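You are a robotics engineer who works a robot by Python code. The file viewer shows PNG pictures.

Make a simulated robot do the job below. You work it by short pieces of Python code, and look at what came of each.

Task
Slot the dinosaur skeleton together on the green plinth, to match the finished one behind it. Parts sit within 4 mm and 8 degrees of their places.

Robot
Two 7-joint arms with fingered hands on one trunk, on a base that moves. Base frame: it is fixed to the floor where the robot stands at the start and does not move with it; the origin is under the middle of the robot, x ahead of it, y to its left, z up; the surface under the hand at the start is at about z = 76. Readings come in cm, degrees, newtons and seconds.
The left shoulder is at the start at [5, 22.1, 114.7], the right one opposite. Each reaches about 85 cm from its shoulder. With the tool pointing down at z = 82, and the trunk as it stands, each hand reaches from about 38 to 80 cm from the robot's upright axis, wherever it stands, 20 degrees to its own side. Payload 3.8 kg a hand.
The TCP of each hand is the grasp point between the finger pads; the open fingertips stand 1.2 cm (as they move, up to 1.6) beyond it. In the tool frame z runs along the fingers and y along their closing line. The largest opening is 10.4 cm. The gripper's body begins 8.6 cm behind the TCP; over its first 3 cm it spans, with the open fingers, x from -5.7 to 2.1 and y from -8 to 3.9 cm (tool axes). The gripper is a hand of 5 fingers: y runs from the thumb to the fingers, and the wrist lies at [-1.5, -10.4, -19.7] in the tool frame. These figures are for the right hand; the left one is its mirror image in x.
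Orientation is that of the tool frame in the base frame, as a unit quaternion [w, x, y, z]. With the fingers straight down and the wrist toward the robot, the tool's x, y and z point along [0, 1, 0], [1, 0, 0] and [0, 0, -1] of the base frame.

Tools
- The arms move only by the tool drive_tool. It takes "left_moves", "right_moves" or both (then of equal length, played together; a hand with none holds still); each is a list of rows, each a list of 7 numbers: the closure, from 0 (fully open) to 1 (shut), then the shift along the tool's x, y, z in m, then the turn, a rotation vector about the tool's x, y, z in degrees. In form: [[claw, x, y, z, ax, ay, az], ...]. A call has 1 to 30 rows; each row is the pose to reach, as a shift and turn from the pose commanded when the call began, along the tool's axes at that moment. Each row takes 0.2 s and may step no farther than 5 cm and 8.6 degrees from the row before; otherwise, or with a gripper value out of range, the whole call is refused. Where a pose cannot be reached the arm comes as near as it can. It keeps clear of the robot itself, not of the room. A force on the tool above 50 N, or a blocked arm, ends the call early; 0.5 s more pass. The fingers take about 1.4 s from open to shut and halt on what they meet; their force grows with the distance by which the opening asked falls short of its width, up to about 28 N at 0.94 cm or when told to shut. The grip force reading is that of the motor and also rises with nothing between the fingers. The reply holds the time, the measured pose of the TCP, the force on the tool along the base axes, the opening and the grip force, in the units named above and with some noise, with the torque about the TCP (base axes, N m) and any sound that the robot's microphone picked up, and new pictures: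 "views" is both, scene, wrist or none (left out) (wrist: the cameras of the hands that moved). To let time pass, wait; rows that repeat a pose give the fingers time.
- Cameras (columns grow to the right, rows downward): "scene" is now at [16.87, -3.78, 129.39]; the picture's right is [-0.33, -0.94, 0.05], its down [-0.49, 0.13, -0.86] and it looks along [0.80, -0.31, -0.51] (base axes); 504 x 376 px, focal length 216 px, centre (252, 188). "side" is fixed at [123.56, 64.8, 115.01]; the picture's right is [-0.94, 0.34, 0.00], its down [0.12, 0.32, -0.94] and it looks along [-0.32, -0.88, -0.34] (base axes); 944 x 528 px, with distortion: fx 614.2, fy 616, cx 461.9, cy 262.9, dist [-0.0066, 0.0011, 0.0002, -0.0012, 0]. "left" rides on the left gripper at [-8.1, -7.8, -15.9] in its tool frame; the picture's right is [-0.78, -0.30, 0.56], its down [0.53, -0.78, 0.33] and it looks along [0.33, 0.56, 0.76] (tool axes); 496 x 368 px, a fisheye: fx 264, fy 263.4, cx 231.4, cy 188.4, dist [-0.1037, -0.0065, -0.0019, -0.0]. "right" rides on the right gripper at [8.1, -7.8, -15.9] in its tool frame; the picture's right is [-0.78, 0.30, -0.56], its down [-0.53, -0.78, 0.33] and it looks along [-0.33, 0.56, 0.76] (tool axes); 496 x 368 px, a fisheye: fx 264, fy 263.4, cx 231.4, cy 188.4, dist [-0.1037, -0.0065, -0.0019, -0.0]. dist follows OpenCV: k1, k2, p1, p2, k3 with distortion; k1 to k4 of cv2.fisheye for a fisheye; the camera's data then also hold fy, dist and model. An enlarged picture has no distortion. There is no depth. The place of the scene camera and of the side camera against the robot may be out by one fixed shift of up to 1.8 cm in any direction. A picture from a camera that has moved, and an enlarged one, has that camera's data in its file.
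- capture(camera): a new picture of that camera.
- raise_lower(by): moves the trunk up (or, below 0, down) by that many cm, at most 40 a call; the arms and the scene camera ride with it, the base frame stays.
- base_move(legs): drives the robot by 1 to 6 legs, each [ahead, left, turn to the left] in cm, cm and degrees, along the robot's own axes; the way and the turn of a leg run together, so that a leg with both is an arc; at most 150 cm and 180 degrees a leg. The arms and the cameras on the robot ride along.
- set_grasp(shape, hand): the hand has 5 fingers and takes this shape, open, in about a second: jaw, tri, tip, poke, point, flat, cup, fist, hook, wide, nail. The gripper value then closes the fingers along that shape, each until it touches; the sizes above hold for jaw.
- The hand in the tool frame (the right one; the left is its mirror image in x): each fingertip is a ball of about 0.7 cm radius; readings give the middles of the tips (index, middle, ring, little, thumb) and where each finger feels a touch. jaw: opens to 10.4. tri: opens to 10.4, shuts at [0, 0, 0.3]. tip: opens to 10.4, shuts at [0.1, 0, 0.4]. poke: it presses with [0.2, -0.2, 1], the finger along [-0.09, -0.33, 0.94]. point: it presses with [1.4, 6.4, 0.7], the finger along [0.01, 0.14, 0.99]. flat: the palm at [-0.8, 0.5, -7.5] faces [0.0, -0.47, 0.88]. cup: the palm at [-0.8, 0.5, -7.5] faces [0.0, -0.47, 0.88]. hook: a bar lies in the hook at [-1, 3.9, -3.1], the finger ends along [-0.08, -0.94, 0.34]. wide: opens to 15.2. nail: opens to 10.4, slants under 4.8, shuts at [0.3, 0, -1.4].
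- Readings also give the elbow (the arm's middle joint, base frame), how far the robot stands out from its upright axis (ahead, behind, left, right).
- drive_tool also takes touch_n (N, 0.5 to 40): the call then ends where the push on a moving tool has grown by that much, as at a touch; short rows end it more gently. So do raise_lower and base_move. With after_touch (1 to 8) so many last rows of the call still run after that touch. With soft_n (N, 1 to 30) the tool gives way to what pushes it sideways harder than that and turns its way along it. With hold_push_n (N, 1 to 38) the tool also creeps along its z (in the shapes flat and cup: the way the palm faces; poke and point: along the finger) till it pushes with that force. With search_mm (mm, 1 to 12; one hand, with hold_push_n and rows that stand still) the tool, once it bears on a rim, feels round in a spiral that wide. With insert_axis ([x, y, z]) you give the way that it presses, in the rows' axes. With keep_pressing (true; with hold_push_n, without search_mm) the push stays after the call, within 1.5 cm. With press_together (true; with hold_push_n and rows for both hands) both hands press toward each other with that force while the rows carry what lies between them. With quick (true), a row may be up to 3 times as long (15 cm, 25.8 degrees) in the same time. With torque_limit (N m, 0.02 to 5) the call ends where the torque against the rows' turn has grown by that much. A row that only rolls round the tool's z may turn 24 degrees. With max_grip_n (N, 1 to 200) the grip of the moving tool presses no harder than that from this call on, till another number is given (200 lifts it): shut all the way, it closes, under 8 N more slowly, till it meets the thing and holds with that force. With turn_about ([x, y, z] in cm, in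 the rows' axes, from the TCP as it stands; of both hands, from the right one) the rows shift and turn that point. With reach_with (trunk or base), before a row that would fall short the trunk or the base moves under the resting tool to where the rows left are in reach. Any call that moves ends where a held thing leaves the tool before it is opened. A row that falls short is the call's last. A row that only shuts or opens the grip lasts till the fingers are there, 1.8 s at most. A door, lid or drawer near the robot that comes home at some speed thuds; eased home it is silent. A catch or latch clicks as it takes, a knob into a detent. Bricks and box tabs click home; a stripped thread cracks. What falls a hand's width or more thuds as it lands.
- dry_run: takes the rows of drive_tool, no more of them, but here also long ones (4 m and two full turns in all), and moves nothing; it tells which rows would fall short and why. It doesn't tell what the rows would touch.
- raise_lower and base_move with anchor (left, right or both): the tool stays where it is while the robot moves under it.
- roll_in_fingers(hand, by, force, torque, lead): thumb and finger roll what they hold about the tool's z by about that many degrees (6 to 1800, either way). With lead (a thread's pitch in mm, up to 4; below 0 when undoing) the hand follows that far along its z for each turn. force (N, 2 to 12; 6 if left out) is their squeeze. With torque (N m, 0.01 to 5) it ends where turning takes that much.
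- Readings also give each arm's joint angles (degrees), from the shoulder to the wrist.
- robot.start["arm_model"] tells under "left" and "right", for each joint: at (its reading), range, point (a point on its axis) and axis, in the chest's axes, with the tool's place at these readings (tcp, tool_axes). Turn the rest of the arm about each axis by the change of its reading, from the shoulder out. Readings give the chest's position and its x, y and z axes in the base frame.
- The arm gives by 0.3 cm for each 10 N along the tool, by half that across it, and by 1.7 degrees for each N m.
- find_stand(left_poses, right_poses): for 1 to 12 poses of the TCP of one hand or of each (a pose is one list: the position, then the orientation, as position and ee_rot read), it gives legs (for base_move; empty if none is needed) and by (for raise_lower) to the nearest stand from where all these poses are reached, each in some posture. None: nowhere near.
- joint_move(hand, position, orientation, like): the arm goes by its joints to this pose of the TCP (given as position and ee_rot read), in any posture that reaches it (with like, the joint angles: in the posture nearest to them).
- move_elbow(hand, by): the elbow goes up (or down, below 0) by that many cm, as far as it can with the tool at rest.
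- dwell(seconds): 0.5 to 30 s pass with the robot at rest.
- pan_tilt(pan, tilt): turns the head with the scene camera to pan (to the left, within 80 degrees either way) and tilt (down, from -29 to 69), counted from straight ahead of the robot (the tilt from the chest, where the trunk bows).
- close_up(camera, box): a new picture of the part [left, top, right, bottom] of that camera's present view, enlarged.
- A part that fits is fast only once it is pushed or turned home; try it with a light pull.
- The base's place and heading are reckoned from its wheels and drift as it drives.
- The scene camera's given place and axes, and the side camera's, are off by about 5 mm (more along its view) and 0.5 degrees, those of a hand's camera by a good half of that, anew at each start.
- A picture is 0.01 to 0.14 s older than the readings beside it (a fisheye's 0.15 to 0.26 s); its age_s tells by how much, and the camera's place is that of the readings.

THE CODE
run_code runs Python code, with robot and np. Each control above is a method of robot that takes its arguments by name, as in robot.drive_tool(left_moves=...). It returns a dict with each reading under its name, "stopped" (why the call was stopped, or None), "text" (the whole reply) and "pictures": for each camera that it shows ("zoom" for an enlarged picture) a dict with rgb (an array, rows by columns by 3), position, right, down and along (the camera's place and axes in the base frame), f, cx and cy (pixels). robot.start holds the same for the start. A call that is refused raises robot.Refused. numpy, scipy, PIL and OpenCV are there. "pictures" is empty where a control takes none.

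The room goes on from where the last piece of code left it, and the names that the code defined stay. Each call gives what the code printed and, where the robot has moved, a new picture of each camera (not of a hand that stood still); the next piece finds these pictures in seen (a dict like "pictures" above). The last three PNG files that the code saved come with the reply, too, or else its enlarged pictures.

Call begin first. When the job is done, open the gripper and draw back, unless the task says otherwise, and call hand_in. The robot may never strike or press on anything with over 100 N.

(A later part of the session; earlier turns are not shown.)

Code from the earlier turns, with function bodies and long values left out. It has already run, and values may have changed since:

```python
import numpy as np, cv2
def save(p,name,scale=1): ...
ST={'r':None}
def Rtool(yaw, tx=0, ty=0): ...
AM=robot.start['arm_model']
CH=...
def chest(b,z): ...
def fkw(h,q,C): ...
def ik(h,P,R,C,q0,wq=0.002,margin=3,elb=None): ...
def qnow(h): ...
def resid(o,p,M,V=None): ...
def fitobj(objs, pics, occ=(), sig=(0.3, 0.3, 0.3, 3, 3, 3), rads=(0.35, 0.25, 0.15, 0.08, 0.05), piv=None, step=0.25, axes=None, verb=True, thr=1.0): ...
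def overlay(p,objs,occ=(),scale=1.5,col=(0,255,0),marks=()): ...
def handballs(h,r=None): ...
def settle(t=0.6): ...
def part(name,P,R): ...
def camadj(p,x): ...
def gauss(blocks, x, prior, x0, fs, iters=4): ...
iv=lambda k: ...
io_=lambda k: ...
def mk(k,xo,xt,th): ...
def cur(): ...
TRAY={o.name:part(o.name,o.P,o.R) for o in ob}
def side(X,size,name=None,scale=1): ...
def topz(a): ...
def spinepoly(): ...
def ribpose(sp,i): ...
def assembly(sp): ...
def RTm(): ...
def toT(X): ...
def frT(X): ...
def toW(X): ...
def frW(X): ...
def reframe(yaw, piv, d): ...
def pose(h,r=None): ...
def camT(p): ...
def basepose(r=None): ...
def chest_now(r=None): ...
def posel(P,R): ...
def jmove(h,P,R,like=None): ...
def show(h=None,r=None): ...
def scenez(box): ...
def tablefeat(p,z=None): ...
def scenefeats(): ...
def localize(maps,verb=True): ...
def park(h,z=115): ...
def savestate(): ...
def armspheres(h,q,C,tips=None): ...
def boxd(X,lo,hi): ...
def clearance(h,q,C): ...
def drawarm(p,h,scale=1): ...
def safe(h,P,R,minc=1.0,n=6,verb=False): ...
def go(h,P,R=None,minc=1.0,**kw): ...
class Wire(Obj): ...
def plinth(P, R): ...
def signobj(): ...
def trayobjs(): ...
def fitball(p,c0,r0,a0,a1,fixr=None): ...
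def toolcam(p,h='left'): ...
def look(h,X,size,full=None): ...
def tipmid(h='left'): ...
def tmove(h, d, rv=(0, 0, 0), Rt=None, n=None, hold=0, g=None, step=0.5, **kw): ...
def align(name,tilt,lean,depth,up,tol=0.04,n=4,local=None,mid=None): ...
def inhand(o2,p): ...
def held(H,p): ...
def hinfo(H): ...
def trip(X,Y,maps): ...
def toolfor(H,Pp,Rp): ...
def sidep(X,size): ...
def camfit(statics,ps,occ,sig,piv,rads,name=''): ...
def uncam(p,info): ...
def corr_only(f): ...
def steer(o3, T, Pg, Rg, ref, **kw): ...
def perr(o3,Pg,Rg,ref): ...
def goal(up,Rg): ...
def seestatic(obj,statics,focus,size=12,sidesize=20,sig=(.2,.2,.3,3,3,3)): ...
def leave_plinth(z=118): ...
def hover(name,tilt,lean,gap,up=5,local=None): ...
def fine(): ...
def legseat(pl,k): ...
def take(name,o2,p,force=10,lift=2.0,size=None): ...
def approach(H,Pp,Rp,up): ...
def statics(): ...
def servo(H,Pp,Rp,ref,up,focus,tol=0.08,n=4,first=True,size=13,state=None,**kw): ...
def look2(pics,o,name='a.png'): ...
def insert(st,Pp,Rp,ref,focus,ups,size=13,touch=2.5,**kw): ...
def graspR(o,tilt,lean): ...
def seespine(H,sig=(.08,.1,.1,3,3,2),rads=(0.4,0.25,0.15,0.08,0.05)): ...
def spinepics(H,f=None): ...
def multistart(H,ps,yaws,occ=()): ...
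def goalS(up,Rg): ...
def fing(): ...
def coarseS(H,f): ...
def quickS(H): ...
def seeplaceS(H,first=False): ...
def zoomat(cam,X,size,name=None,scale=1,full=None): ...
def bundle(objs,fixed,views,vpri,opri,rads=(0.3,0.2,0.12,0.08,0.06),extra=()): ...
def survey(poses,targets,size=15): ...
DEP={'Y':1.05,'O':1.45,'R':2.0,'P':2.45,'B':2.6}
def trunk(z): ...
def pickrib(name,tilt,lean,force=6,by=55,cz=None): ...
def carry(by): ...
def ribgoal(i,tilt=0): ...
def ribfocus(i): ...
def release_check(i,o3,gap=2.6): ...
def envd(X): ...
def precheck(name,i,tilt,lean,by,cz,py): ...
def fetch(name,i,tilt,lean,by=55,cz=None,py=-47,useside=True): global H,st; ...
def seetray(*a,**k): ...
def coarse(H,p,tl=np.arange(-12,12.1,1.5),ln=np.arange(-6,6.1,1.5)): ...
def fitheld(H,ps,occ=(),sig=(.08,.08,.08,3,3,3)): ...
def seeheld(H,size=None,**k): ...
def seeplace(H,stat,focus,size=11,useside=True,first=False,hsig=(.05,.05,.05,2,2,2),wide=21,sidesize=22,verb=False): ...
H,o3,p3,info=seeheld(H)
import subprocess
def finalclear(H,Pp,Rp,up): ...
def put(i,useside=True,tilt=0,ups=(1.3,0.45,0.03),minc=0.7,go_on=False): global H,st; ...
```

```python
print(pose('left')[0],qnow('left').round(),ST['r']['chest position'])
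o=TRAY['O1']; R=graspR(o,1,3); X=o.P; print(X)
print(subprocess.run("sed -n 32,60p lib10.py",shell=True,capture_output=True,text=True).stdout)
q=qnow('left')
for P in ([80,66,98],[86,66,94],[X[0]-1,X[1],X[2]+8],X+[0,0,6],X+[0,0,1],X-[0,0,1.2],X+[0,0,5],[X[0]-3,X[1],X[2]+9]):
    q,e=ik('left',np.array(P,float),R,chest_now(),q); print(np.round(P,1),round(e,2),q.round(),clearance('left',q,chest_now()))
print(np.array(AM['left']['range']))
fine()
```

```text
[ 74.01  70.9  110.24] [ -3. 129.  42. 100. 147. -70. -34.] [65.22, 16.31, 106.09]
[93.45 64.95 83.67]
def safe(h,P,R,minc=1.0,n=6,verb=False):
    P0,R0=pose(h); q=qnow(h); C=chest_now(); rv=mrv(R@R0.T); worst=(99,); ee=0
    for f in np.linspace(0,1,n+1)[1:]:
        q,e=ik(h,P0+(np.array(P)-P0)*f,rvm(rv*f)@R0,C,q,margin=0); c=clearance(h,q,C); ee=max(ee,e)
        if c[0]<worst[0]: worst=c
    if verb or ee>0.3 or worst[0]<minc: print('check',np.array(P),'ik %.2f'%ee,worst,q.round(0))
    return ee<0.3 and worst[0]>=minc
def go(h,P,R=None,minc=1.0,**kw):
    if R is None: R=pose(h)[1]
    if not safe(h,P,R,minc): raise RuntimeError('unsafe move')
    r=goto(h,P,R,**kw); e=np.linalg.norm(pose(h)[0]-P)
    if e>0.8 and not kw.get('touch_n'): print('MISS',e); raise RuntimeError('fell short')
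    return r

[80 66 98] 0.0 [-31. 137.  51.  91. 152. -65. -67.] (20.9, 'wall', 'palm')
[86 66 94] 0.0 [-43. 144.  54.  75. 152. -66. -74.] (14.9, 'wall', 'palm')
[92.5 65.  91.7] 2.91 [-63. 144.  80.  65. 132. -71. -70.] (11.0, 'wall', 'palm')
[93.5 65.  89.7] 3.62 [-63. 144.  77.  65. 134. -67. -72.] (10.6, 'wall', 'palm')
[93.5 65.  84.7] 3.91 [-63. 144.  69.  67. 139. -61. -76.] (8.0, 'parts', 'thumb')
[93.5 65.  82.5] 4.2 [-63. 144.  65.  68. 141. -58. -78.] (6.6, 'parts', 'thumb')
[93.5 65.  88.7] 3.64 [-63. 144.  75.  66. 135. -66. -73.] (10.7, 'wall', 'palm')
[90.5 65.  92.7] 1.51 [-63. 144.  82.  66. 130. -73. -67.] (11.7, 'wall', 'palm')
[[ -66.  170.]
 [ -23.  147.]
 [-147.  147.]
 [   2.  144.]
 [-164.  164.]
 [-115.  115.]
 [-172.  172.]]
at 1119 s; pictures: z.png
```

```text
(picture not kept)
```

```python
print(toT(ST['r']['left_elbow']),basepose(),chest_now()[0])
P0,R0=pose('left'); C=chest_now()
q=qnow('left')
for el in (126,122,118,114,110,106,102,98):
    q,e=ik('left',P0,R0,C,q,elb=el); print(el,round(e,2),q.round(),fkw('left',q,C)[2][3].round(1),clearance('left',q,C))
print('target')
for el in (114,110,106,102,98):
    q,e=ik('left',X-[0,0,1.2],R,C,np.array([70,45,-78,85,90,-55,-55.]),elb=el); print(el,round(e,2),q.round(),fkw('left',q,C)[2][3].round(1),clearance('left',q,C))
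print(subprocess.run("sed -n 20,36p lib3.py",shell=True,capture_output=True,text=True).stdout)
fine()
```

```text
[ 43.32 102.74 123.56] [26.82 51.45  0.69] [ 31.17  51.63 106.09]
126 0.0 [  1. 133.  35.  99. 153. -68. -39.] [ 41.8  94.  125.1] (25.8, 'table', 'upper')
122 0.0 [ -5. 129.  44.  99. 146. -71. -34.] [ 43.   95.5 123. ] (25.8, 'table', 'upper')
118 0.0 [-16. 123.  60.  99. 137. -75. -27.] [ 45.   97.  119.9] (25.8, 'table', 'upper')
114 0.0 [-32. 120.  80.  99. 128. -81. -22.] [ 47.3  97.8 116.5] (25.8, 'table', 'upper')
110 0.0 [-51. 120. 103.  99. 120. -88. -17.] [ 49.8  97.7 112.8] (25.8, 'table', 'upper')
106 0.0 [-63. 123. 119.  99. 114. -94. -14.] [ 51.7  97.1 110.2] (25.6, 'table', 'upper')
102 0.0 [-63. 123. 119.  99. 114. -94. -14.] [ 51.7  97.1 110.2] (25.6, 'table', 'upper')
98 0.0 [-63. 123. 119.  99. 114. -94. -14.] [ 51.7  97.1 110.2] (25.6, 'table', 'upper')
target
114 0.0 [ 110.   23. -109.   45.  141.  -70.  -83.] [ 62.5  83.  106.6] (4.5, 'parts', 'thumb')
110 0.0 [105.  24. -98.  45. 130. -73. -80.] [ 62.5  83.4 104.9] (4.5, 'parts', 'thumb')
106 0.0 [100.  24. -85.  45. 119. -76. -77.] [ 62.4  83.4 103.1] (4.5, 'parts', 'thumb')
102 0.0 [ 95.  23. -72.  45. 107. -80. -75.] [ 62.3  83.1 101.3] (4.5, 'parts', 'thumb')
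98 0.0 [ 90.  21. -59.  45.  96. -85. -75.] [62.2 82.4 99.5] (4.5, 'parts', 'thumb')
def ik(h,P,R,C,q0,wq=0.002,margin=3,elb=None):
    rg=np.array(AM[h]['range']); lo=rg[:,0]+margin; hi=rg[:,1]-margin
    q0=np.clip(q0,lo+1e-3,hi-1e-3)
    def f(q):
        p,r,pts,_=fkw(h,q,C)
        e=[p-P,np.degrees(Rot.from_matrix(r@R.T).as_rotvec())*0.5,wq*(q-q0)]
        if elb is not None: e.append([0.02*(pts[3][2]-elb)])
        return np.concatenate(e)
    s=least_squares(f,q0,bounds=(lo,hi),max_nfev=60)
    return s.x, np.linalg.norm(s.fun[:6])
at 1119 s; pictures: z.png
```

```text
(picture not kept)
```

```python
q0=qnow('left')
for Pt_,Rt_ in ((P0,R0),(np.array([78,68,108.]),Rtool(-80,2,2)),(np.array([72,72,112.]),Rtool(-55,2,2))):
  for el in (112,106):
    q1,e=ik('left',Pt_,Rt_,C,np.array([120,55,-80,95,110,-80,-30.]),elb=el); print('goal',Pt_,round(e,2),q1.round())
    for f in np.linspace(0,1,7):
        q=q0+(q1-q0)*f; P,Rr,pts,_=fkw('left',q,C); print('   ',P.round(0),pts[3].round(0),Rr[:,2].round(2),clearance('left',q,C))
print(subprocess.run("grep -n -B1 -A6 'joint_move\\|def toT\\|def fromT\\|def toB\\|def pose' lib*.py | head -80",shell=True,capture_output=True,text=True).stdout)
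fine()
```

```text
goal [ 74.01  70.9  110.24] 0.0 [126.  59. -73.  99. 118. -89. -16.]
    [ 74.  71. 110.] [ 43.  95. 123.] [ 0.    0.06 -1.  ] (25.8, 'table', 'upper')
    [ 72.  82. 113.] [ 36.  99. 120.] [ 0.06 -0.02 -1.  ] (25.8, 'table', 'upper')
    [ 71.  88. 111.] [ 34. 102. 114.] [ 0.08 -0.16 -0.98] (25.8, 'table', 'upper')
    [ 71.  88. 109.] [ 35. 103. 108.] [ 0.06 -0.29 -0.96] (25.8, 'table', 'upper')
    [ 73.  83. 108.] [ 40. 103. 105.] [ 0.   -0.32 -0.95] (21.8, 'table', 'elbow')
    [ 74.  77. 109.] [ 46. 101. 107.] [-0.04 -0.2  -0.98] (22.5, 'table', 'elbow')
    [ 74.  71. 110.] [ 50.  98. 112.] [-0.    0.06 -1.  ] (25.8, 'table', 'upper')
goal [ 74.01  70.9  110.24] 0.0 [110.  54. -51.  99. 109. -98. -13.]
    [ 74.  71. 110.] [ 43.  95. 123.] [ 0.    0.06 -1.  ] (25.8, 'table', 'upper')
    [ 72.  82. 112.] [ 37.  99. 119.] [ 0.05 -0.01 -1.  ] (25.8, 'table', 'upper')
    [ 71.  88. 111.] [ 34. 102. 113.] [ 0.06 -0.13 -0.99] (25.8, 'table', 'upper')
    [ 71.  88. 109.] [ 36. 103. 107.] [ 0.03 -0.24 -0.97] (25.1, 'table', 'elbow')
    [ 72.  84. 107.] [ 41. 102. 104.] [-0.02 -0.26 -0.96] (20.3, 'table', 'elbow')
    [ 74.  78. 108.] [ 48. 100. 104.] [-0.05 -0.17 -0.99] (20.1, 'table', 'elbow')
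    [ 74.  71. 110.] [ 53.  96. 109.] [-0.    0.06 -1.  ] (24.4, 'table', 'elbow')
goal [ 78.  68. 108.] 0.0 [122.  51. -75.  89. 121. -89. -34.]
    [ 74.  71. 110.] [ 43.  95. 123.] [ 0.    0.06 -1.  ] (25.8, 'table', 'upper')
    [ 73.  83. 112.] [ 36. 100. 119.] [ 0.08 -0.05 -1.  ] (25.8, 'table', 'upper')
    [ 72.  89. 110.] [ 34. 102. 112.] [ 0.11 -0.21 -0.97] (25.8, 'table', 'upper')
    [ 73.  89. 107.] [ 37. 103. 106.] [ 0.09 -0.34 -0.93] (23.8, 'table', 'elbow')
    [ 76.  83. 106.] [ 43. 102. 104.] [ 0.02 -0.38 -0.93] (19.7, 'table', 'elbow')
    [ 78.  75. 106.] [ 50.  99. 106.] [-0.02 -0.25 -0.97] (21.4, 'table', 'elbow')
    [ 78.  68. 108.] [ 54.  95. 112.] [ 0.03  0.04 -1.  ] (22.4, 'wall', 'palm')
goal [ 78.  68. 108.] 0.0 [108.  46. -55.  89. 111. -97. -30.]
    [ 74.  71. 110.] [ 43.  95. 123.] [ 0.    0.06 -1.  ] (25.8, 'table', 'upper')
    [ 73.  83. 112.] [ 37. 100. 119.] [ 0.07 -0.03 -1.  ] (25.8, 'table', 'upper')
    [ 72.  89. 110.] [ 35. 102. 112.] [ 0.1  -0.17 -0.98] (25.8, 'table', 'upper')
    [ 73.  90. 107.] [ 38. 103. 106.] [ 0.07 -0.29 -0.95] (23.0, 'table', 'elbow')
    [ 75.  85. 105.] [ 44. 102. 102.] [ 0.01 -0.32 -0.95] (18.2, 'table', 'elbow')
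    [ 78.  76. 106.] [ 51.  98. 103.] [-0.03 -0.21 -0.98] (18.8, 'table', 'elbow')
    [ 78.  68. 108.] [ 56.  94. 108.] [ 0.03  0.04 -1.  ] (22.4, 'wall', 'palm')
goal [ 72.  72. 112.] 0.0 [129.  63. -71. 105. 116. -90.  -5.]
    [ 74.  71. 110.] [ 43.  95. 123.] [ 0.    0.06 -1.  ] (25.8, 'table', 'upper')
    [ 72.  81. 113.] [ 36.  99. 120.] [ 0.05 -0.01 -1.  ] (25.8, 'table', 'upper')
    [ 70.  87. 112.] [ 33. 102. 114.] [ 0.07 -0.14 -0.99] (25.8, 'table', 'upper')
    [ 70.  87. 110.] [ 34. 103. 109.] [ 0.05 -0.26 -0.96] (25.8, 'table', 'upper')
    [ 71.  83. 109.] [ 39. 103. 106.] [ 0.01 -0.29 -0.96] (22.9, 'table', 'elbow')
    [ 72.  77. 110.] [ 44. 101. 107.] [-0.03 -0.19 -0.98] (23.2, 'table', 'elbow')
    [ 72.  72. 112.] [ 48.  99. 112.] [ 0.01  0.05 -1.  ] (25.8, 'table', 'upper')
goal [ 72.  72. 112.] 0.0 [111.  58. -49. 105. 108. -98.  -2.]
    [ 74.  71. 110.] [ 43.  95. 123.] [ 0.    0.06 -1.  ] (25.8, 'table', 'upper')
    [ 72.  81. 113.] [ 37.  99. 120.] [ 0.04  0.   -1.  ] (25.8, 'table', 'upper')
    [ 70.  87. 112.] [ 34. 102. 114.] [ 0.05 -0.11 -0.99] (25.8, 'table', 'upper')
    [ 70.  88. 110.] [ 36. 103. 108.] [ 0.03 -0.21 -0.98] (25.8, 'table', 'upper')
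    [ 71.  84. 109.] [ 40. 103. 105.] [-0.02 -0.24 -0.97] (21.5, 'table', 'elbow')
    [ 72.  78. 110.] [ 46. 101. 105.] [-0.04 -0.16 -0.99] (20.9, 'table', 'elbow')
    [ 72.  72. 112.] [ 51.  98. 109.] [ 0.01  0.05 -1.  ] (24.9, 'table', 'elbow')
lib2.py-3-RT=Rot.from_euler('z',TH,degrees=True).as_matrix()
lib2.py:4:def toT(X): return np.array(X,float)@RT
lib2.py-5-def frT(X): return np.array(X,float)@RT.T
lib2.py-6-ST={'r':None}
lib2.py-7-def upd(r):
lib2.py-8-    ST['r']=r; return r
lib2.py:9:def pose(h,r=None):
lib2.py-10-    r=r or ST['r']
lib2.py-11-    q=np.array(r[h+'_ee_rot'],float); q/=np.linalg.norm(q)
lib2.py-12-    return toT(r[h+'_position']), RT.T@q2R(q)
lib2.py-13-def camT(p):
lib2.py-14-    q=dict(p)
lib2.py-15-    for k in ['position','right','down','along']: q[k]=toT(p[k])
--
lib2.py-63-def grip(h,g,n=1,**kw): return drive(h,[[float(g),0,0,0,0,0,0]]*n,**kw)
lib2.py:64:def posel(P,R): return list(map(float,frT(P)))+R2q(RT@R)
lib2.py-65-def jmove(h,P,R,like=None):
lib2.py-66-    kw={} if like is None else {'like':list(map(float,like))}
lib2.py:67:    r=upd(robot.joint_move(hand=h,position=list(map(float,frT(P))),orientation=R2q(RT@R),**kw))
lib2.py-68-    if r['stopped']: print('STOP',r['stopped'])
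lib2.py-69-    return r
lib2.py-70-def dry(h,P1,R1=None):
lib2.py-71-    rows=mkrows(h,P1,R1,step=4.9,astep=8.5)
lib2.py-72-    if len(rows)>30: rows=[rows[int(i)] for i in np.linspace(0,len(rows)-1,30)]
lib2.py-73-    return robot.dry_run(**{h+'_moves':rows})
--
lib9.py-4-def RTm(): return Rz(FR['th'])
lib9.py:5:def toT(X): return np.array(X,float)@RTm()
lib9.py-6-def frT(X): return np.array(X,float)@RTm().T
lib9.py-7-def toW(X): return toT(X)+FR['off']
lib9.py-8-def frW(X): return frT(np.array(X,float)-FR['off'])
lib9.py-9-def reframe(yaw,piv,d):
lib9.py-10-    # things modelled at X are seen at piv+Rz(yaw)(X-piv)+d : shift the frame so that they are seen at X
lib9.py-11-    G=Rz(yaw); FR['off']=np.array(piv,float)+G.T@(FR['off']-piv-np.array(d,float)); FR['th']+=yaw
lib9.py:12:def pose(h,r=None):
lib9.py-13-    r=r or ST['r']; q=np.array(r[h+'_ee_rot'],float); q/=np.linalg.norm(q)
lib9.py-14-    return toW(r[h+'_position']), RTm().T@q2R(q)
lib9.py-15-def camT(p):
lib9.py-16-    q=dict(p); q['position']=toW(p['position'])
lib9.py-17-    for k in ['right','down','along']: q[k]=toT(p[k])
lib9.py-18-    return q
--
lib9.py-22-    r=r or ST['r']; return toW(r['chest position']), toT(r['chest axes']).T
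lib9.py:23:def posel(P,R): return list(map(float,frW(P)))+R2q(RTm()@R)
lib9.py-24-def jmove(h,P,R,like=None):
lib9.py-25-    kw={} if like is None else {'like':list(map(float,like))}
lib9.py:26:    r=upd(robot.joint_move(hand=h,position=list(map(float,frW(P))),orientation=R2q(RTm()@R),**kw))
lib9.py-27-    if r['stopped']: print('STOP',r['stopped'])
lib9.py-28-    return r
lib9.py-29-def show(h=None,r=None):
lib9.py-30-    r=r or ST['r']
lib9.py-31-    for hh in ([h] if h else ['left','right']):
lib9.py-32-        P,R=pose(hh,r)
at 1119 s; pictures: z.png
```

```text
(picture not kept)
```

```python
r=jmove('left',np.array([78,68,108.]),Rtool(-80,2,2),like=[108,46,-55,89,111,-97,-30]); print(pose('left')[0],qnow('left').round(),ST['r']['chest position'])
def hover(name,tilt,lean,gap,up=5,local=None,skip=False):
    o=TRAY[name]; R=graspR(o,tilt,lean); X=o.P if local is None else o.w(local); cz=ST['r']['chest position'][2]
    if not skip: go('left',[min(X[0],74),X[1]+6,min(110,cz-4)],Rtool(-65,3,lean/2),g=1-gap/10.4)
    go('left',[X[0]-3,X[1],X[2]+up+5],R,g=1-gap/10.4); go('left',X+[0,0,up],R); settle()
def grab(name,tilt,lean,force=6,dep=None):
    k=name[0]; dep=dep or DEP[k]
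    o2,p,g=align(name,tilt,lean,dep,dep+1.2,tol=0.12,n=2)
    o2,p,g=align(name,tilt,lean,dep,0.0,tol=0.06,n=4)
    Pt,Rt=toolcam(p); e=o2.l(Pt+Rt@[0,0,0.35])+[0,0,dep]
    if abs(e[0])>0.1 or abs(e[1])>0.15 or abs(e[2])>0.2: save(overlay(p,[o2]),'a.png'); raise RuntimeError('not centred %s'%e)
    return take(name,o2,p,force=force,lift=2.0)
def pickrib(name,tilt,lean,force=6,by=55,cz=None):
    trip(28,by,['tray28','tray'])
    if cz: trunk(cz)
    hover(name,tilt,lean,2.7,up=6); return grab(name,tilt,lean,force)
def carry(by):
    P,R=pose('left'); go('left',[P[0]-0.5,P[1],P[2]+6],R,step=1.2); go('left',[min(P[0]-2,80),P[1]+2,98],R,step=2)
    trunk(118); P,R=pose('left'); go('left',[min(P[0],72),80,114],Rtool(-58,3,5)); park('left',118); print('q',qnow('left').round())
    trip(28,by,['pl27','pl51'])
assert qnow('left')[1]<80
hover('O1',1,3,2.7,up=6,skip=True); H=grab('O1',1,3); savestate(); print(qnow('left').round()); fine()
```

```text
[ 78.07  68.1  108.03] [106.  45. -52.  89. 109. -98. -29.] [65.24, 16.43, 106.26]
  err [ 0.29 -0.12 -4.96] [-0.02  0.35 -0.3 ]
  err [ 0.   -0.03 -0.06] [-0.06  0.16  0.23]
  err [ 0.   -0.02 -2.72] [-0.06  0.16  0.29]
  err [-0.01  0.1  -0.01] [ 0.49 -0.47 -0.3 ]
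  err [ 0.05 -0.01  0.03] [-0.13  0.14  0.2 ]
gap 1.09 gf 6.0 ['left_touch: [[-0.13, 0.51, 0.33], -, -, -, [0.05, -0.89, 0.23]]']
held tilt -2.5 lean 3.3 yaw 1.4 mid-in-part [-0.03 -0.19 -1.44] 0.89
[ 93.  21. -62.  43.  98. -85. -75.]
at 1136 s; pictures: scene, left, side, z.png
```

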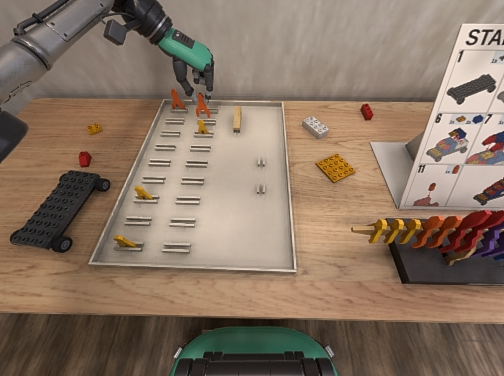

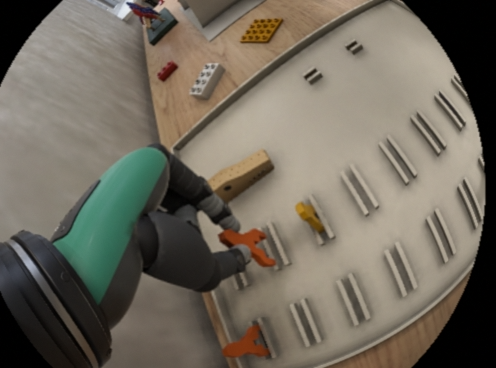

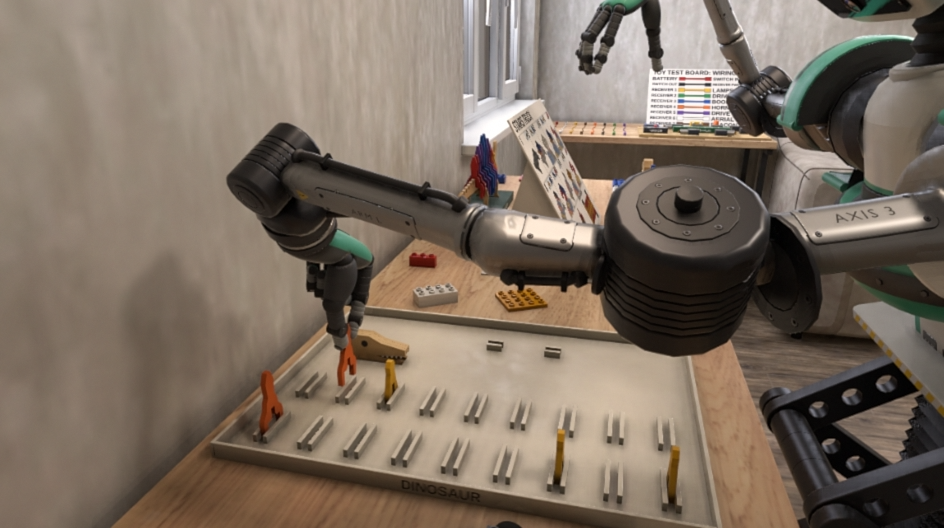

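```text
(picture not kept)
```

```python
carry(-43); savestate(); H,o3,p3,info=seeheld(H,verb=False); print(hinfo(H),info['frac'])
for t in (0,2,3.5): print(t,finalclear(H,*ribgoal(11,t)[:2],0.03))
fine()
```

```text
q [ 42.  78.   8. 117. 103. -97.   0.]
loc n 2163 / 3828 yaw 0.16 d [-0.2  -0.11] at [ 82. -44.] scale 1.0013 base [ 28.03 -41.93  -0.27] 
tilt -1.8 lean 3.4 yaw 0.0 mid-in-part [-0.02 -0.24 -1.46] 0.9047619047619048
0 (np.float64(0.0016451822874835535), (1.2, 'sign', 'flange'))
2 (np.float64(0.0017891330020802), (1.9, 'sign', 'flange'))
3.5 (np.float64(0.0019257453167539494), (2.5, 'sign', 'flange'))
at 1151 s; pictures: scene, right, left, side, z.png
```

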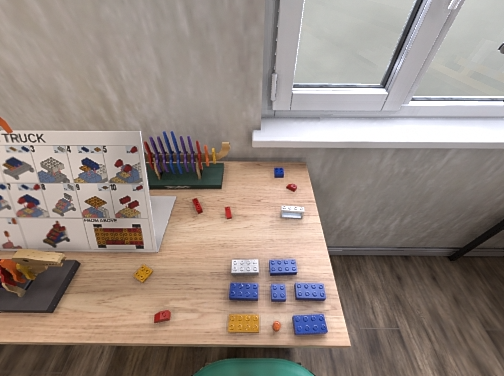

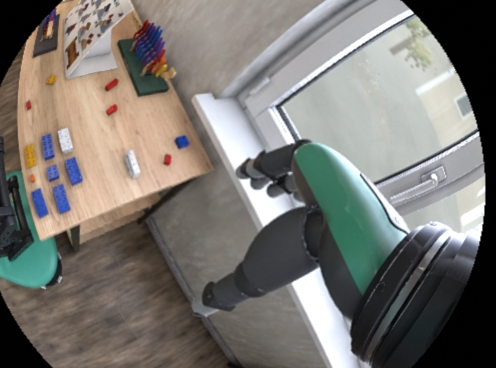

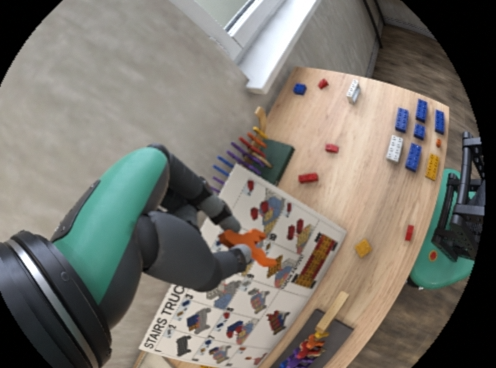

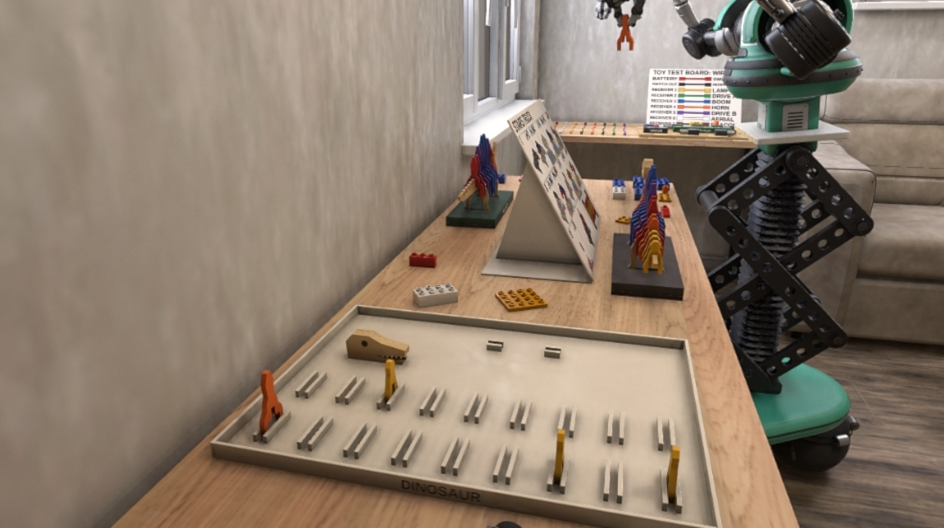

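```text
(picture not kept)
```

```python
put(11,tilt=2.5,ups=(1.3,0.5,0.12))
```

```text
final pose 0.0 (2.2, 'sign', 'flange') tilt -1.8 lean 3.4 yaw 0.0 mid-in-part [-0.02 -0.24 -1.46]
  e [-0.08  0.3   5.83] ang [-0. -0.  1.] fit 0.67 (5.2, 'sign', 'flange')
  e [-0.04  0.12  2.51] ang [-0.2 -0.3 -1.7] fit 0.67 (3.2, 'sign', 'cam')
  e [-0.03  0.13  2.43] ang [ 0.4 -0.2 -0.2] fit 0.67 (3.5, 'sign', 'flange')
  e [0.04 0.15 2.4 ] ang [-0.2  0.3  0.5] fit 0.67 (3.2, 'sign', 'flange')
  e [-0.05  0.13  2.36] ang [-0.1 -0.2 -0.3] fit 0.67 (3.2, 'sign', 'flange')
  e [0.07 0.12 2.42] ang [-0.1 -0.2 -0.2] fit 0.66 (3.3, 'sign', 'flange')
final pose 0.0 (2.3, 'sign', 'flange') tilt -1.4 lean 3.3 yaw 0.7 mid-in-part [-0.02 -0.26 -1.47]
  in 1.3 e [0.   0.08 1.29] ang [-0.1  0.6  0.2] fit 0.66 F [ 0.2 -0.4  0.1] tilt -1.4 lean 3.7 yaw 0.7 mid-in-part [-0.01 -0.27 -1.46] (2.6, 'sign', 'flange')
  in 0.5 e [-0.03  0.05  0.53] ang [-0.6  0.2 -0.6] fit 0.65 F [ 0.1 -0.1 -0.2] tilt -0.8 lean 3.7 yaw 1.0 mid-in-part [ 0.   -0.28 -1.47] (2.2, 'sign', 'flange')
  in 0.12 e [-0.03  0.02  0.12] ang [ 0.3 -0.1 -0.1] fit 0.65 F [ 0.4 -0.3  0.4] tilt -0.6 lean 4.0 yaw 1.0 mid-in-part [ 0.   -0.29 -1.47] (2.3, 'sign', 'flange')
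SEATED? O_11 e [-0.05  0.01  0.02] ang [ 0.1  0.2 -0.3] fit 0.84 cam 0.65
at 1176 s; pictures: scene, left, side, a.png
```

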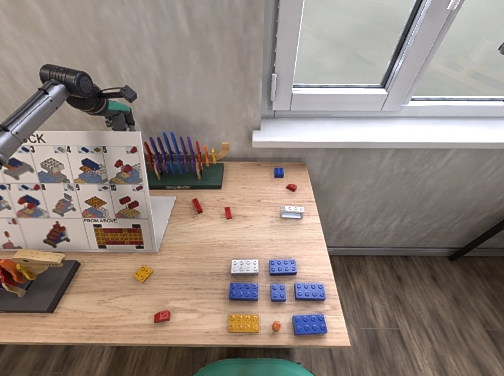

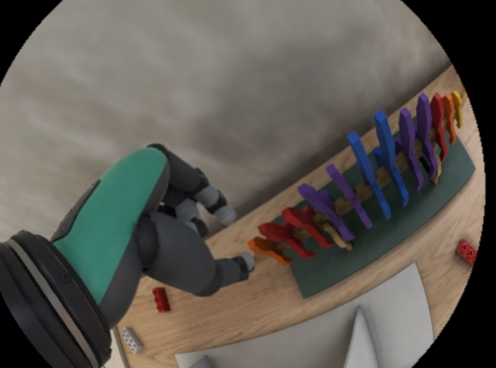

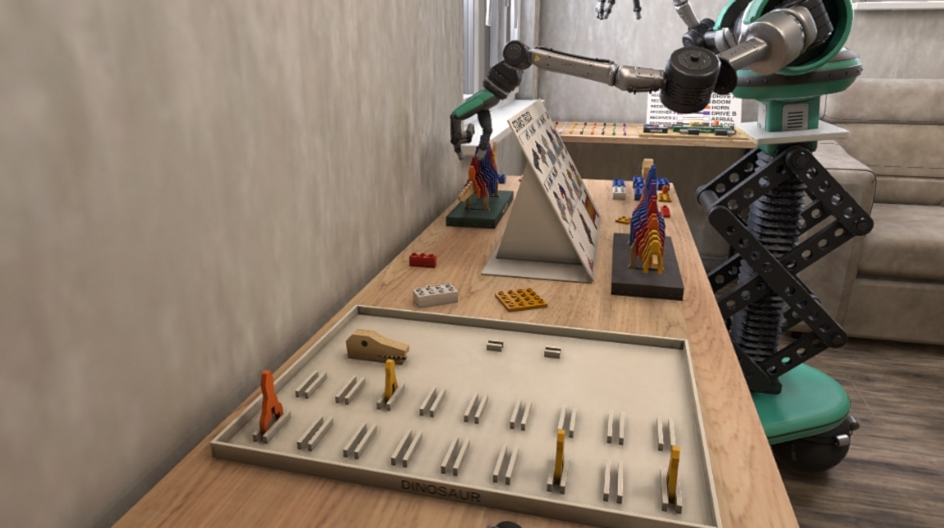

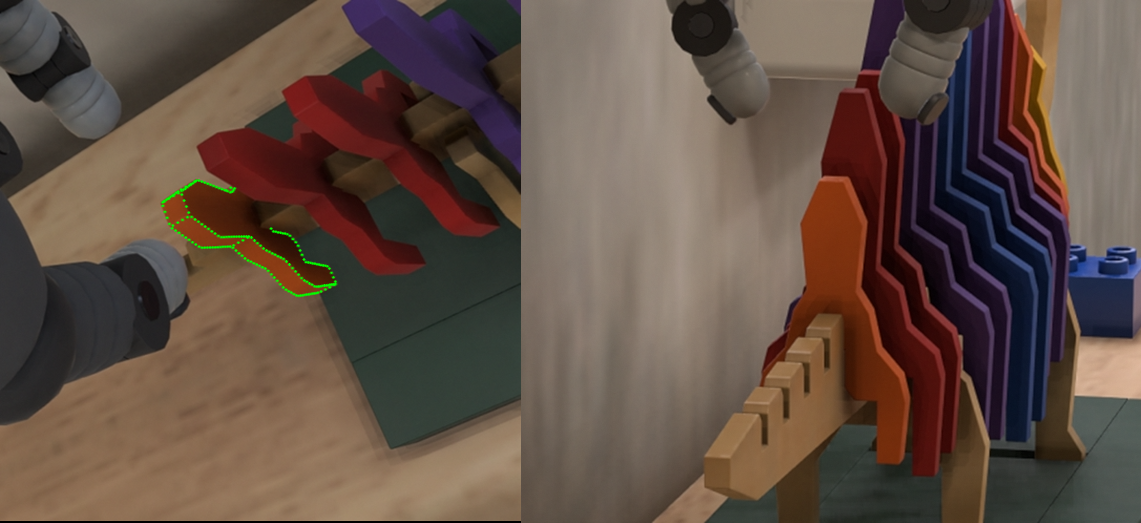

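```python
print(CH)
s=sidep([95.5,-10,85],22); print(s['position'])
print(subprocess.run("grep -n -A10 'def sidep\\|def side(\\|def ray\\|def proj' lib*.py | tail -70",shell=True,capture_output=True,text=True).stdout)
for lean in (6,8,10,12):
    for cz in (106,104):
        print(lean,cz,end=' '); precheck('O3',12,1,lean,60,cz,-42)
fine()
```

```text
[[ 89.44  11.69  30.33]
 [100.87   6.56  19.31]
 [109.58   3.1   12.15]
 [115.22   1.16   8.11]
 [118.26   0.1    6.25]
 [133.3   -2.7    0.52]
 [140.    -2.9    0.  ]]
[ 69.03 120.7  113.65]
lib.py:6:def ray(p,u,v):
lib.py-7-    if 'dist' in p and p.get('dist') is not None:
lib.py-8-        K=np.array([[p['f'],0,p['cx']],[0,p.get('fy',p['f']),p['cy']],[0,0,1.]])
lib.py-9-        pt=np.array([[[u,v]]],float)
lib.py-10-        D=np.array(p['dist'],float)
lib.py-11-        if len(D)==4: x,y=cv2.fisheye.undistortPoints(pt,K,D)[0,0]
lib.py-12-        else: x,y=cv2.undistortPoints(pt,K,D)[0,0]
lib.py-13-    else:
lib.py-14-        x=(u-p['cx'])/p['f']; y=(v-p['cy'])/p['f']
lib.py-15-    d=np.array(p['along'])+x*np.array(p['right'])+y*np.array(p['down'])
lib.py-16-    return np.array(p['position'],float), d/np.linalg.norm(d)
--
lib.py:21:def proj(p,X):
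lib.py-22-    X=np.atleast_2d(np.array(X,float))-np.array(p['position'])
lib.py-23-    c=np.stack([X@np.array(p['right']),X@np.array(p['down']),X@np.array(p['along'])],1)
lib.py-24-    if 'dist' in p and p.get('dist') is not None:
lib.py-25-        K=np.array([[p['f'],0,p['cx']],[0,p.get('fy',p['f']),p['cy']],[0,0,1.]])
lib.py-26-        D=np.array(p['dist'],float)
lib.py-27-        if len(D)==4: return cv2.fisheye.projectPoints(c[None],np.zeros(3),np.zeros(3),K,D)[0][0]
lib.py-28-        return cv2.projectPoints(c,np.zeros(3),np.zeros(3),K,D)[0][:,0]
lib.py-29-    return np.stack([p['cx']+p['f']*c[:,0]/c[:,2],p['cy']+p['f']*c[:,1]/c[:,2]],1)
lib.py-30-def tri(obs):
lib.py-31-    A=np.zeros((3,3));b=np.zeros(3);rs=[]
--
lib13.py:2:def sidep(X,size):
lib13.py-3-    p=zoomat('side',X,size,full=setcam(sd,*SIDEPL)); return setcam(p,*SIDEPL)
lib13.py-4-def camfit(statics,ps,occ,sig,piv,rads,name=''):
lib13.py-5-    g,info=fitobj(statics,ps,occ=occ,sig=sig,piv=piv,rads=rads,step=0.25,verb=False,thr=0.5)
lib13.py-6-    return [uncam(p,info) for p in ps],info
lib13.py-7-def uncam(p,info):
lib13.py-8-    G=info['G']; f=lambda X:info['piv']+G.T@(X-info['piv']-info['d'])
lib13.py-9-    q=setcam(p,f(p['position']),G.T@cR(p))
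lib13.py-10-    if 'balls' in p: q['balls']=[(f(B),r) for B,r in p['balls']]
lib13.py-11-    return q
lib13.py-12-LASTC={}

6 106 O3 -> 12 tray 0.2 (3.2, 'wall', 'palm') elbow 11.0 | plinth 0.0 (1.5, 'sign', 'cam') elbow 62.0
6 104 O3 -> 12 tray 0.01 (3.0, 'wall', 'palm') elbow 26.0 | plinth 0.0 (1.5, 'sign', 'cam') elbow 62.0
8 106 O3 -> 12 tray 0.01 (3.3, 'wall', 'palm') elbow 25.0 | plinth 0.0 (1.3, 'sign', 'cam') elbow 63.0
8 104 O3 -> 12 tray 0.0 (3.3, 'wall', 'palm') elbow 34.0 | plinth 0.0 (1.3, 'sign', 'cam') elbow 63.0
10 106 O3 -> 12 tray 0.0 (3.6, 'wall', 'palm') elbow 33.0 | plinth 0.0 (1.2, 'sign', 'wrist') elbow 64.0
10 104 O3 -> 12 tray 0.0 (3.6, 'wall', 'palm') elbow 40.0 | plinth 0.0 (1.2, 'sign', 'wrist') elbow 64.0
12 106 O3 -> 12 tray 0.0 (4.0, 'wall', 'palm') elbow 39.0 | plinth 0.0 (1.0, 'sign', 'wrist') elbow 64.0
12 104 O3 -> 12 tray 0.0 (4.0, 'wall', 'palm') elbow 45.0 | plinth 0.0 (1.0, 'sign', 'wrist') elbow 64.0
at 1176 s; pictures: z.png
```

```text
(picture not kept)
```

```python
leave_plinth(); trip(28.5,59,['tray28','tray']); 
b=basepose()
if b[0]<27.4: trip(28.2,b[1],['tray28','tray'])
trunk(106); o=TRAY['O3']; R=graspR(o,1,9); q=np.array([93,21,-62,43,98,-85,-75.])
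for dz in (6,-1.2):
    q,e=ik('left',o.P+[0,0,dz],R,chest_now(),q); print(round(e,2),q.round(),clearance('left',q,chest_now()))
print(basepose(),qnow('left').round()); fine()
```

```text
loc n 1630 / 3516 yaw -1.01 d [0.11 0.01] at [86. 71.] scale 0.9998 base [27.12 57.89  0.44] 
loc n 1663 / 3510 yaw 0.03 d [ 0.   -0.01] at [86. 68.] scale 1.0017 base [28.09 58.55 -0.1 ] 
0.0 [100.  18. -61.  33.  98. -86. -81.] (3.4, 'wall', 'palm')
0.0 [ 93.  19. -61.  34.  98. -81. -85.] (3.4, 'wall', 'palm')
[28.07 58.56 -0.1 ] [  42.   74.   25.  121.  104. -105.    3.]
at 1191 s; pictures: scene, right, left, side, z.png
```

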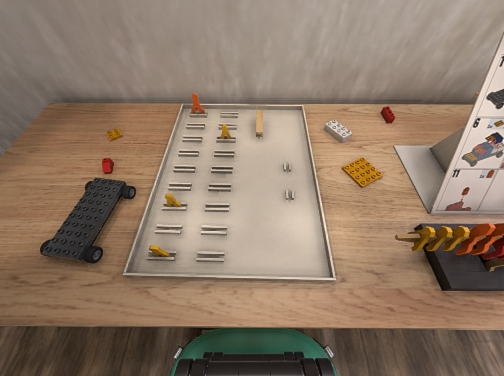

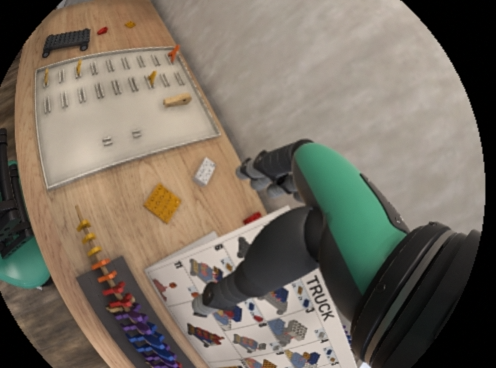

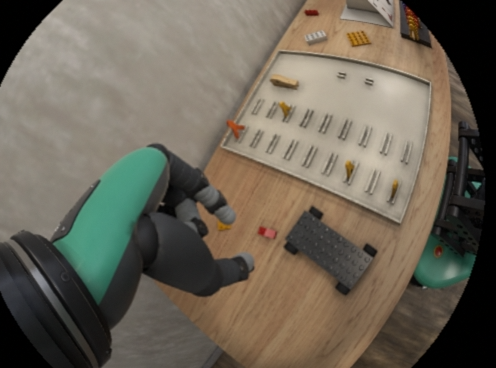

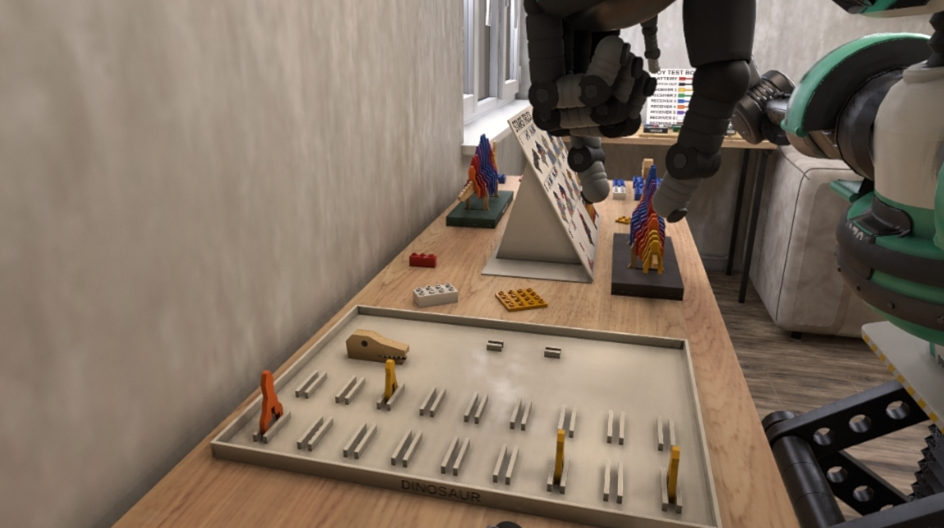

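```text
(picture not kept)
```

```python
hover('O3',1,9,2.7,up=6); H=grab('O3',1,9); savestate(); carry(-43); savestate(); H,o3,p3,info=seeheld(H,verb=False); print(hinfo(H),info['frac'])
for t in (0,2,3.5): print(t,finalclear(H,*ribgoal(12,t)[:2],0.1))
fine()
```

```text
err [ 0.4   0.18 -5.05] [ 0.03 -0.01 -0.49]
  err [-0.13 -0.09  0.1 ] [ 0.16 -0.13  0.28]
  err [-0.07 -0.13 -2.65] [ 0.16 -0.13  0.07]
  err [-0.02  0.01 -0.03] [-0.27  0.1   0.25]
gap 0.86 gf 6.1 ['left_touch: [[-0.07, 0.65, 0.4], -, -, -, [0.03, -0.7, 0.22]]']
held tilt -0.6 lean 9.6 yaw 1.4 mid-in-part [ 0.02 -0.08 -1.43] 0.85
q [ 40.  78.  11. 116. 103. -98.  -1.]
loc n 2207 / 3796 yaw -0.17 d [-0.02 -1.07] at [ 82. -45.] scale 0.9997 base [ 27.59 -43.83  -1.13] 
tilt -1.5 lean 9.3 yaw 0.5 mid-in-part [ 0.   -0.08 -1.48] 0.9106145251396648
0 (np.float64(0.0017070181609900998), (1.0, 'sign', 'cam'))
2 (np.float64(0.001848149406130821), (1.7, 'sign', 'cam'))
3.5 (np.float64(0.001981730326556559), (2.2, 'sign', 'cam'))
at 1223 s; pictures: scene, right, left, side, z.png
```

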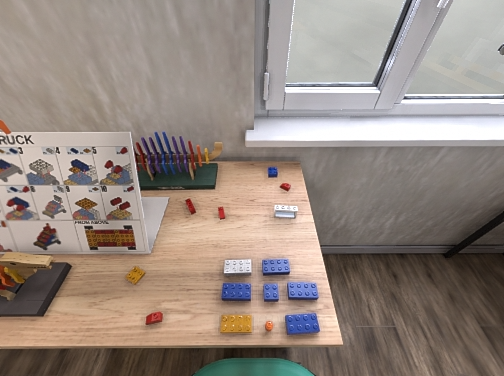

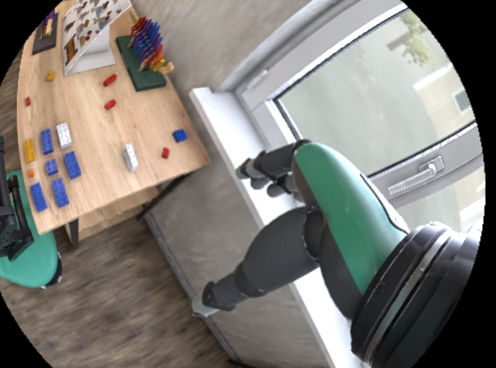

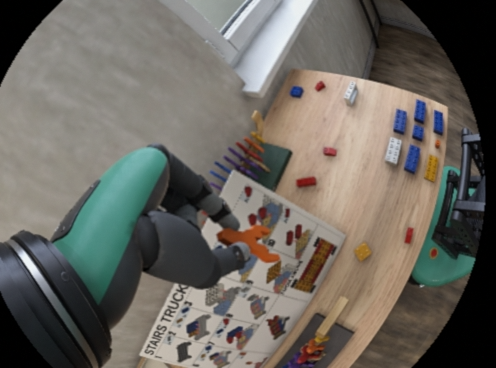

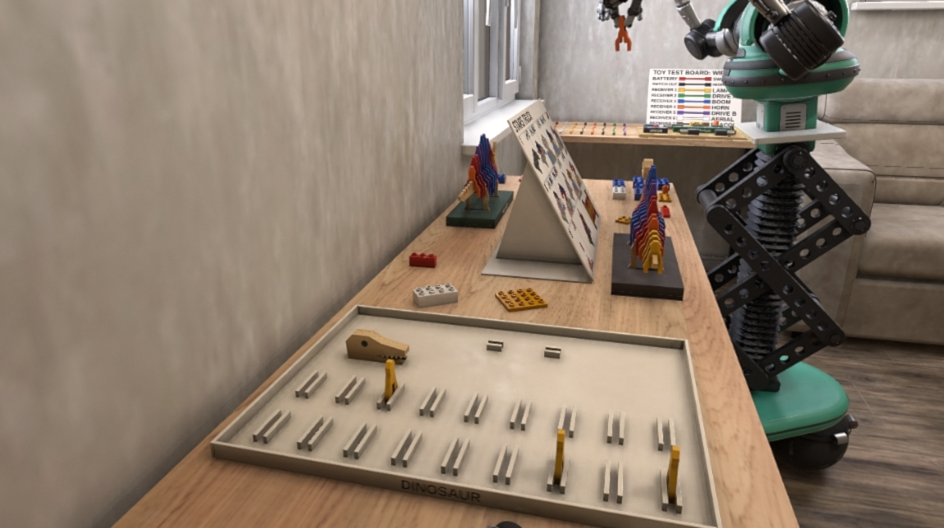

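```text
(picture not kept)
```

```python
put(12,tilt=3,ups=(1.3,0.5,0.15))
```

```text
final pose 0.0 (2.0, 'sign', 'cam') tilt -1.5 lean 9.3 yaw 0.5 mid-in-part [ 0.   -0.08 -1.48]
  e [-0.22  0.56  6.09] ang [ 0.8  0.2 -0.1] fit 0.67 (5.2, 'sign', 'cam')
  e [-0.13 -0.01  2.34] ang [-1.8  0.5 -0.4] fit 0.64 (2.6, 'sign', 'cam')
  e [0.01 0.08 2.41] ang [ 0.  -0.4  0.6] fit 0.66 (3.2, 'sign', 'cam')
final pose 0.0 (2.4, 'sign', 'cam') tilt -0.3 lean 9.8 yaw 0.5 mid-in-part [ 0.04 -0.1  -1.38]
  in 1.3 e [-0.    0.1   1.34] ang [ 0.   0.3 -0.1] fit 0.65 F [-0.  -0.2  0.1] tilt -0.3 lean 10.0 yaw 0.7 mid-in-part [ 0.03 -0.1  -1.37] (2.6, 'sign', 'cam')
  in 0.5 e [-0.06  0.06  0.46] ang [-0.6  0.  -0.6] fit 0.66 F [ 0.3 -0.2  0.1] tilt 0.5 lean 10.3 yaw 1.1 mid-in-part [ 0.06 -0.12 -1.38] (2.3, 'sign', 'cam')
  in 0.15 e [-0.04  0.02  0.14] ang [ 0.3  1.  -0.6] fit 0.63 F [0.1 0.1 0.1] tilt -0.0 lean 11.1 yaw 1.6 mid-in-part [ 0.05 -0.11 -1.37] (2.5, 'sign', 'cam')
SEATED? O_12 e [-0.08  0.03  0.  ] ang [-0.   0.4 -1.4] fit 0.78 cam 0.67
at 1245 s; pictures: scene, left, side, a.png
```

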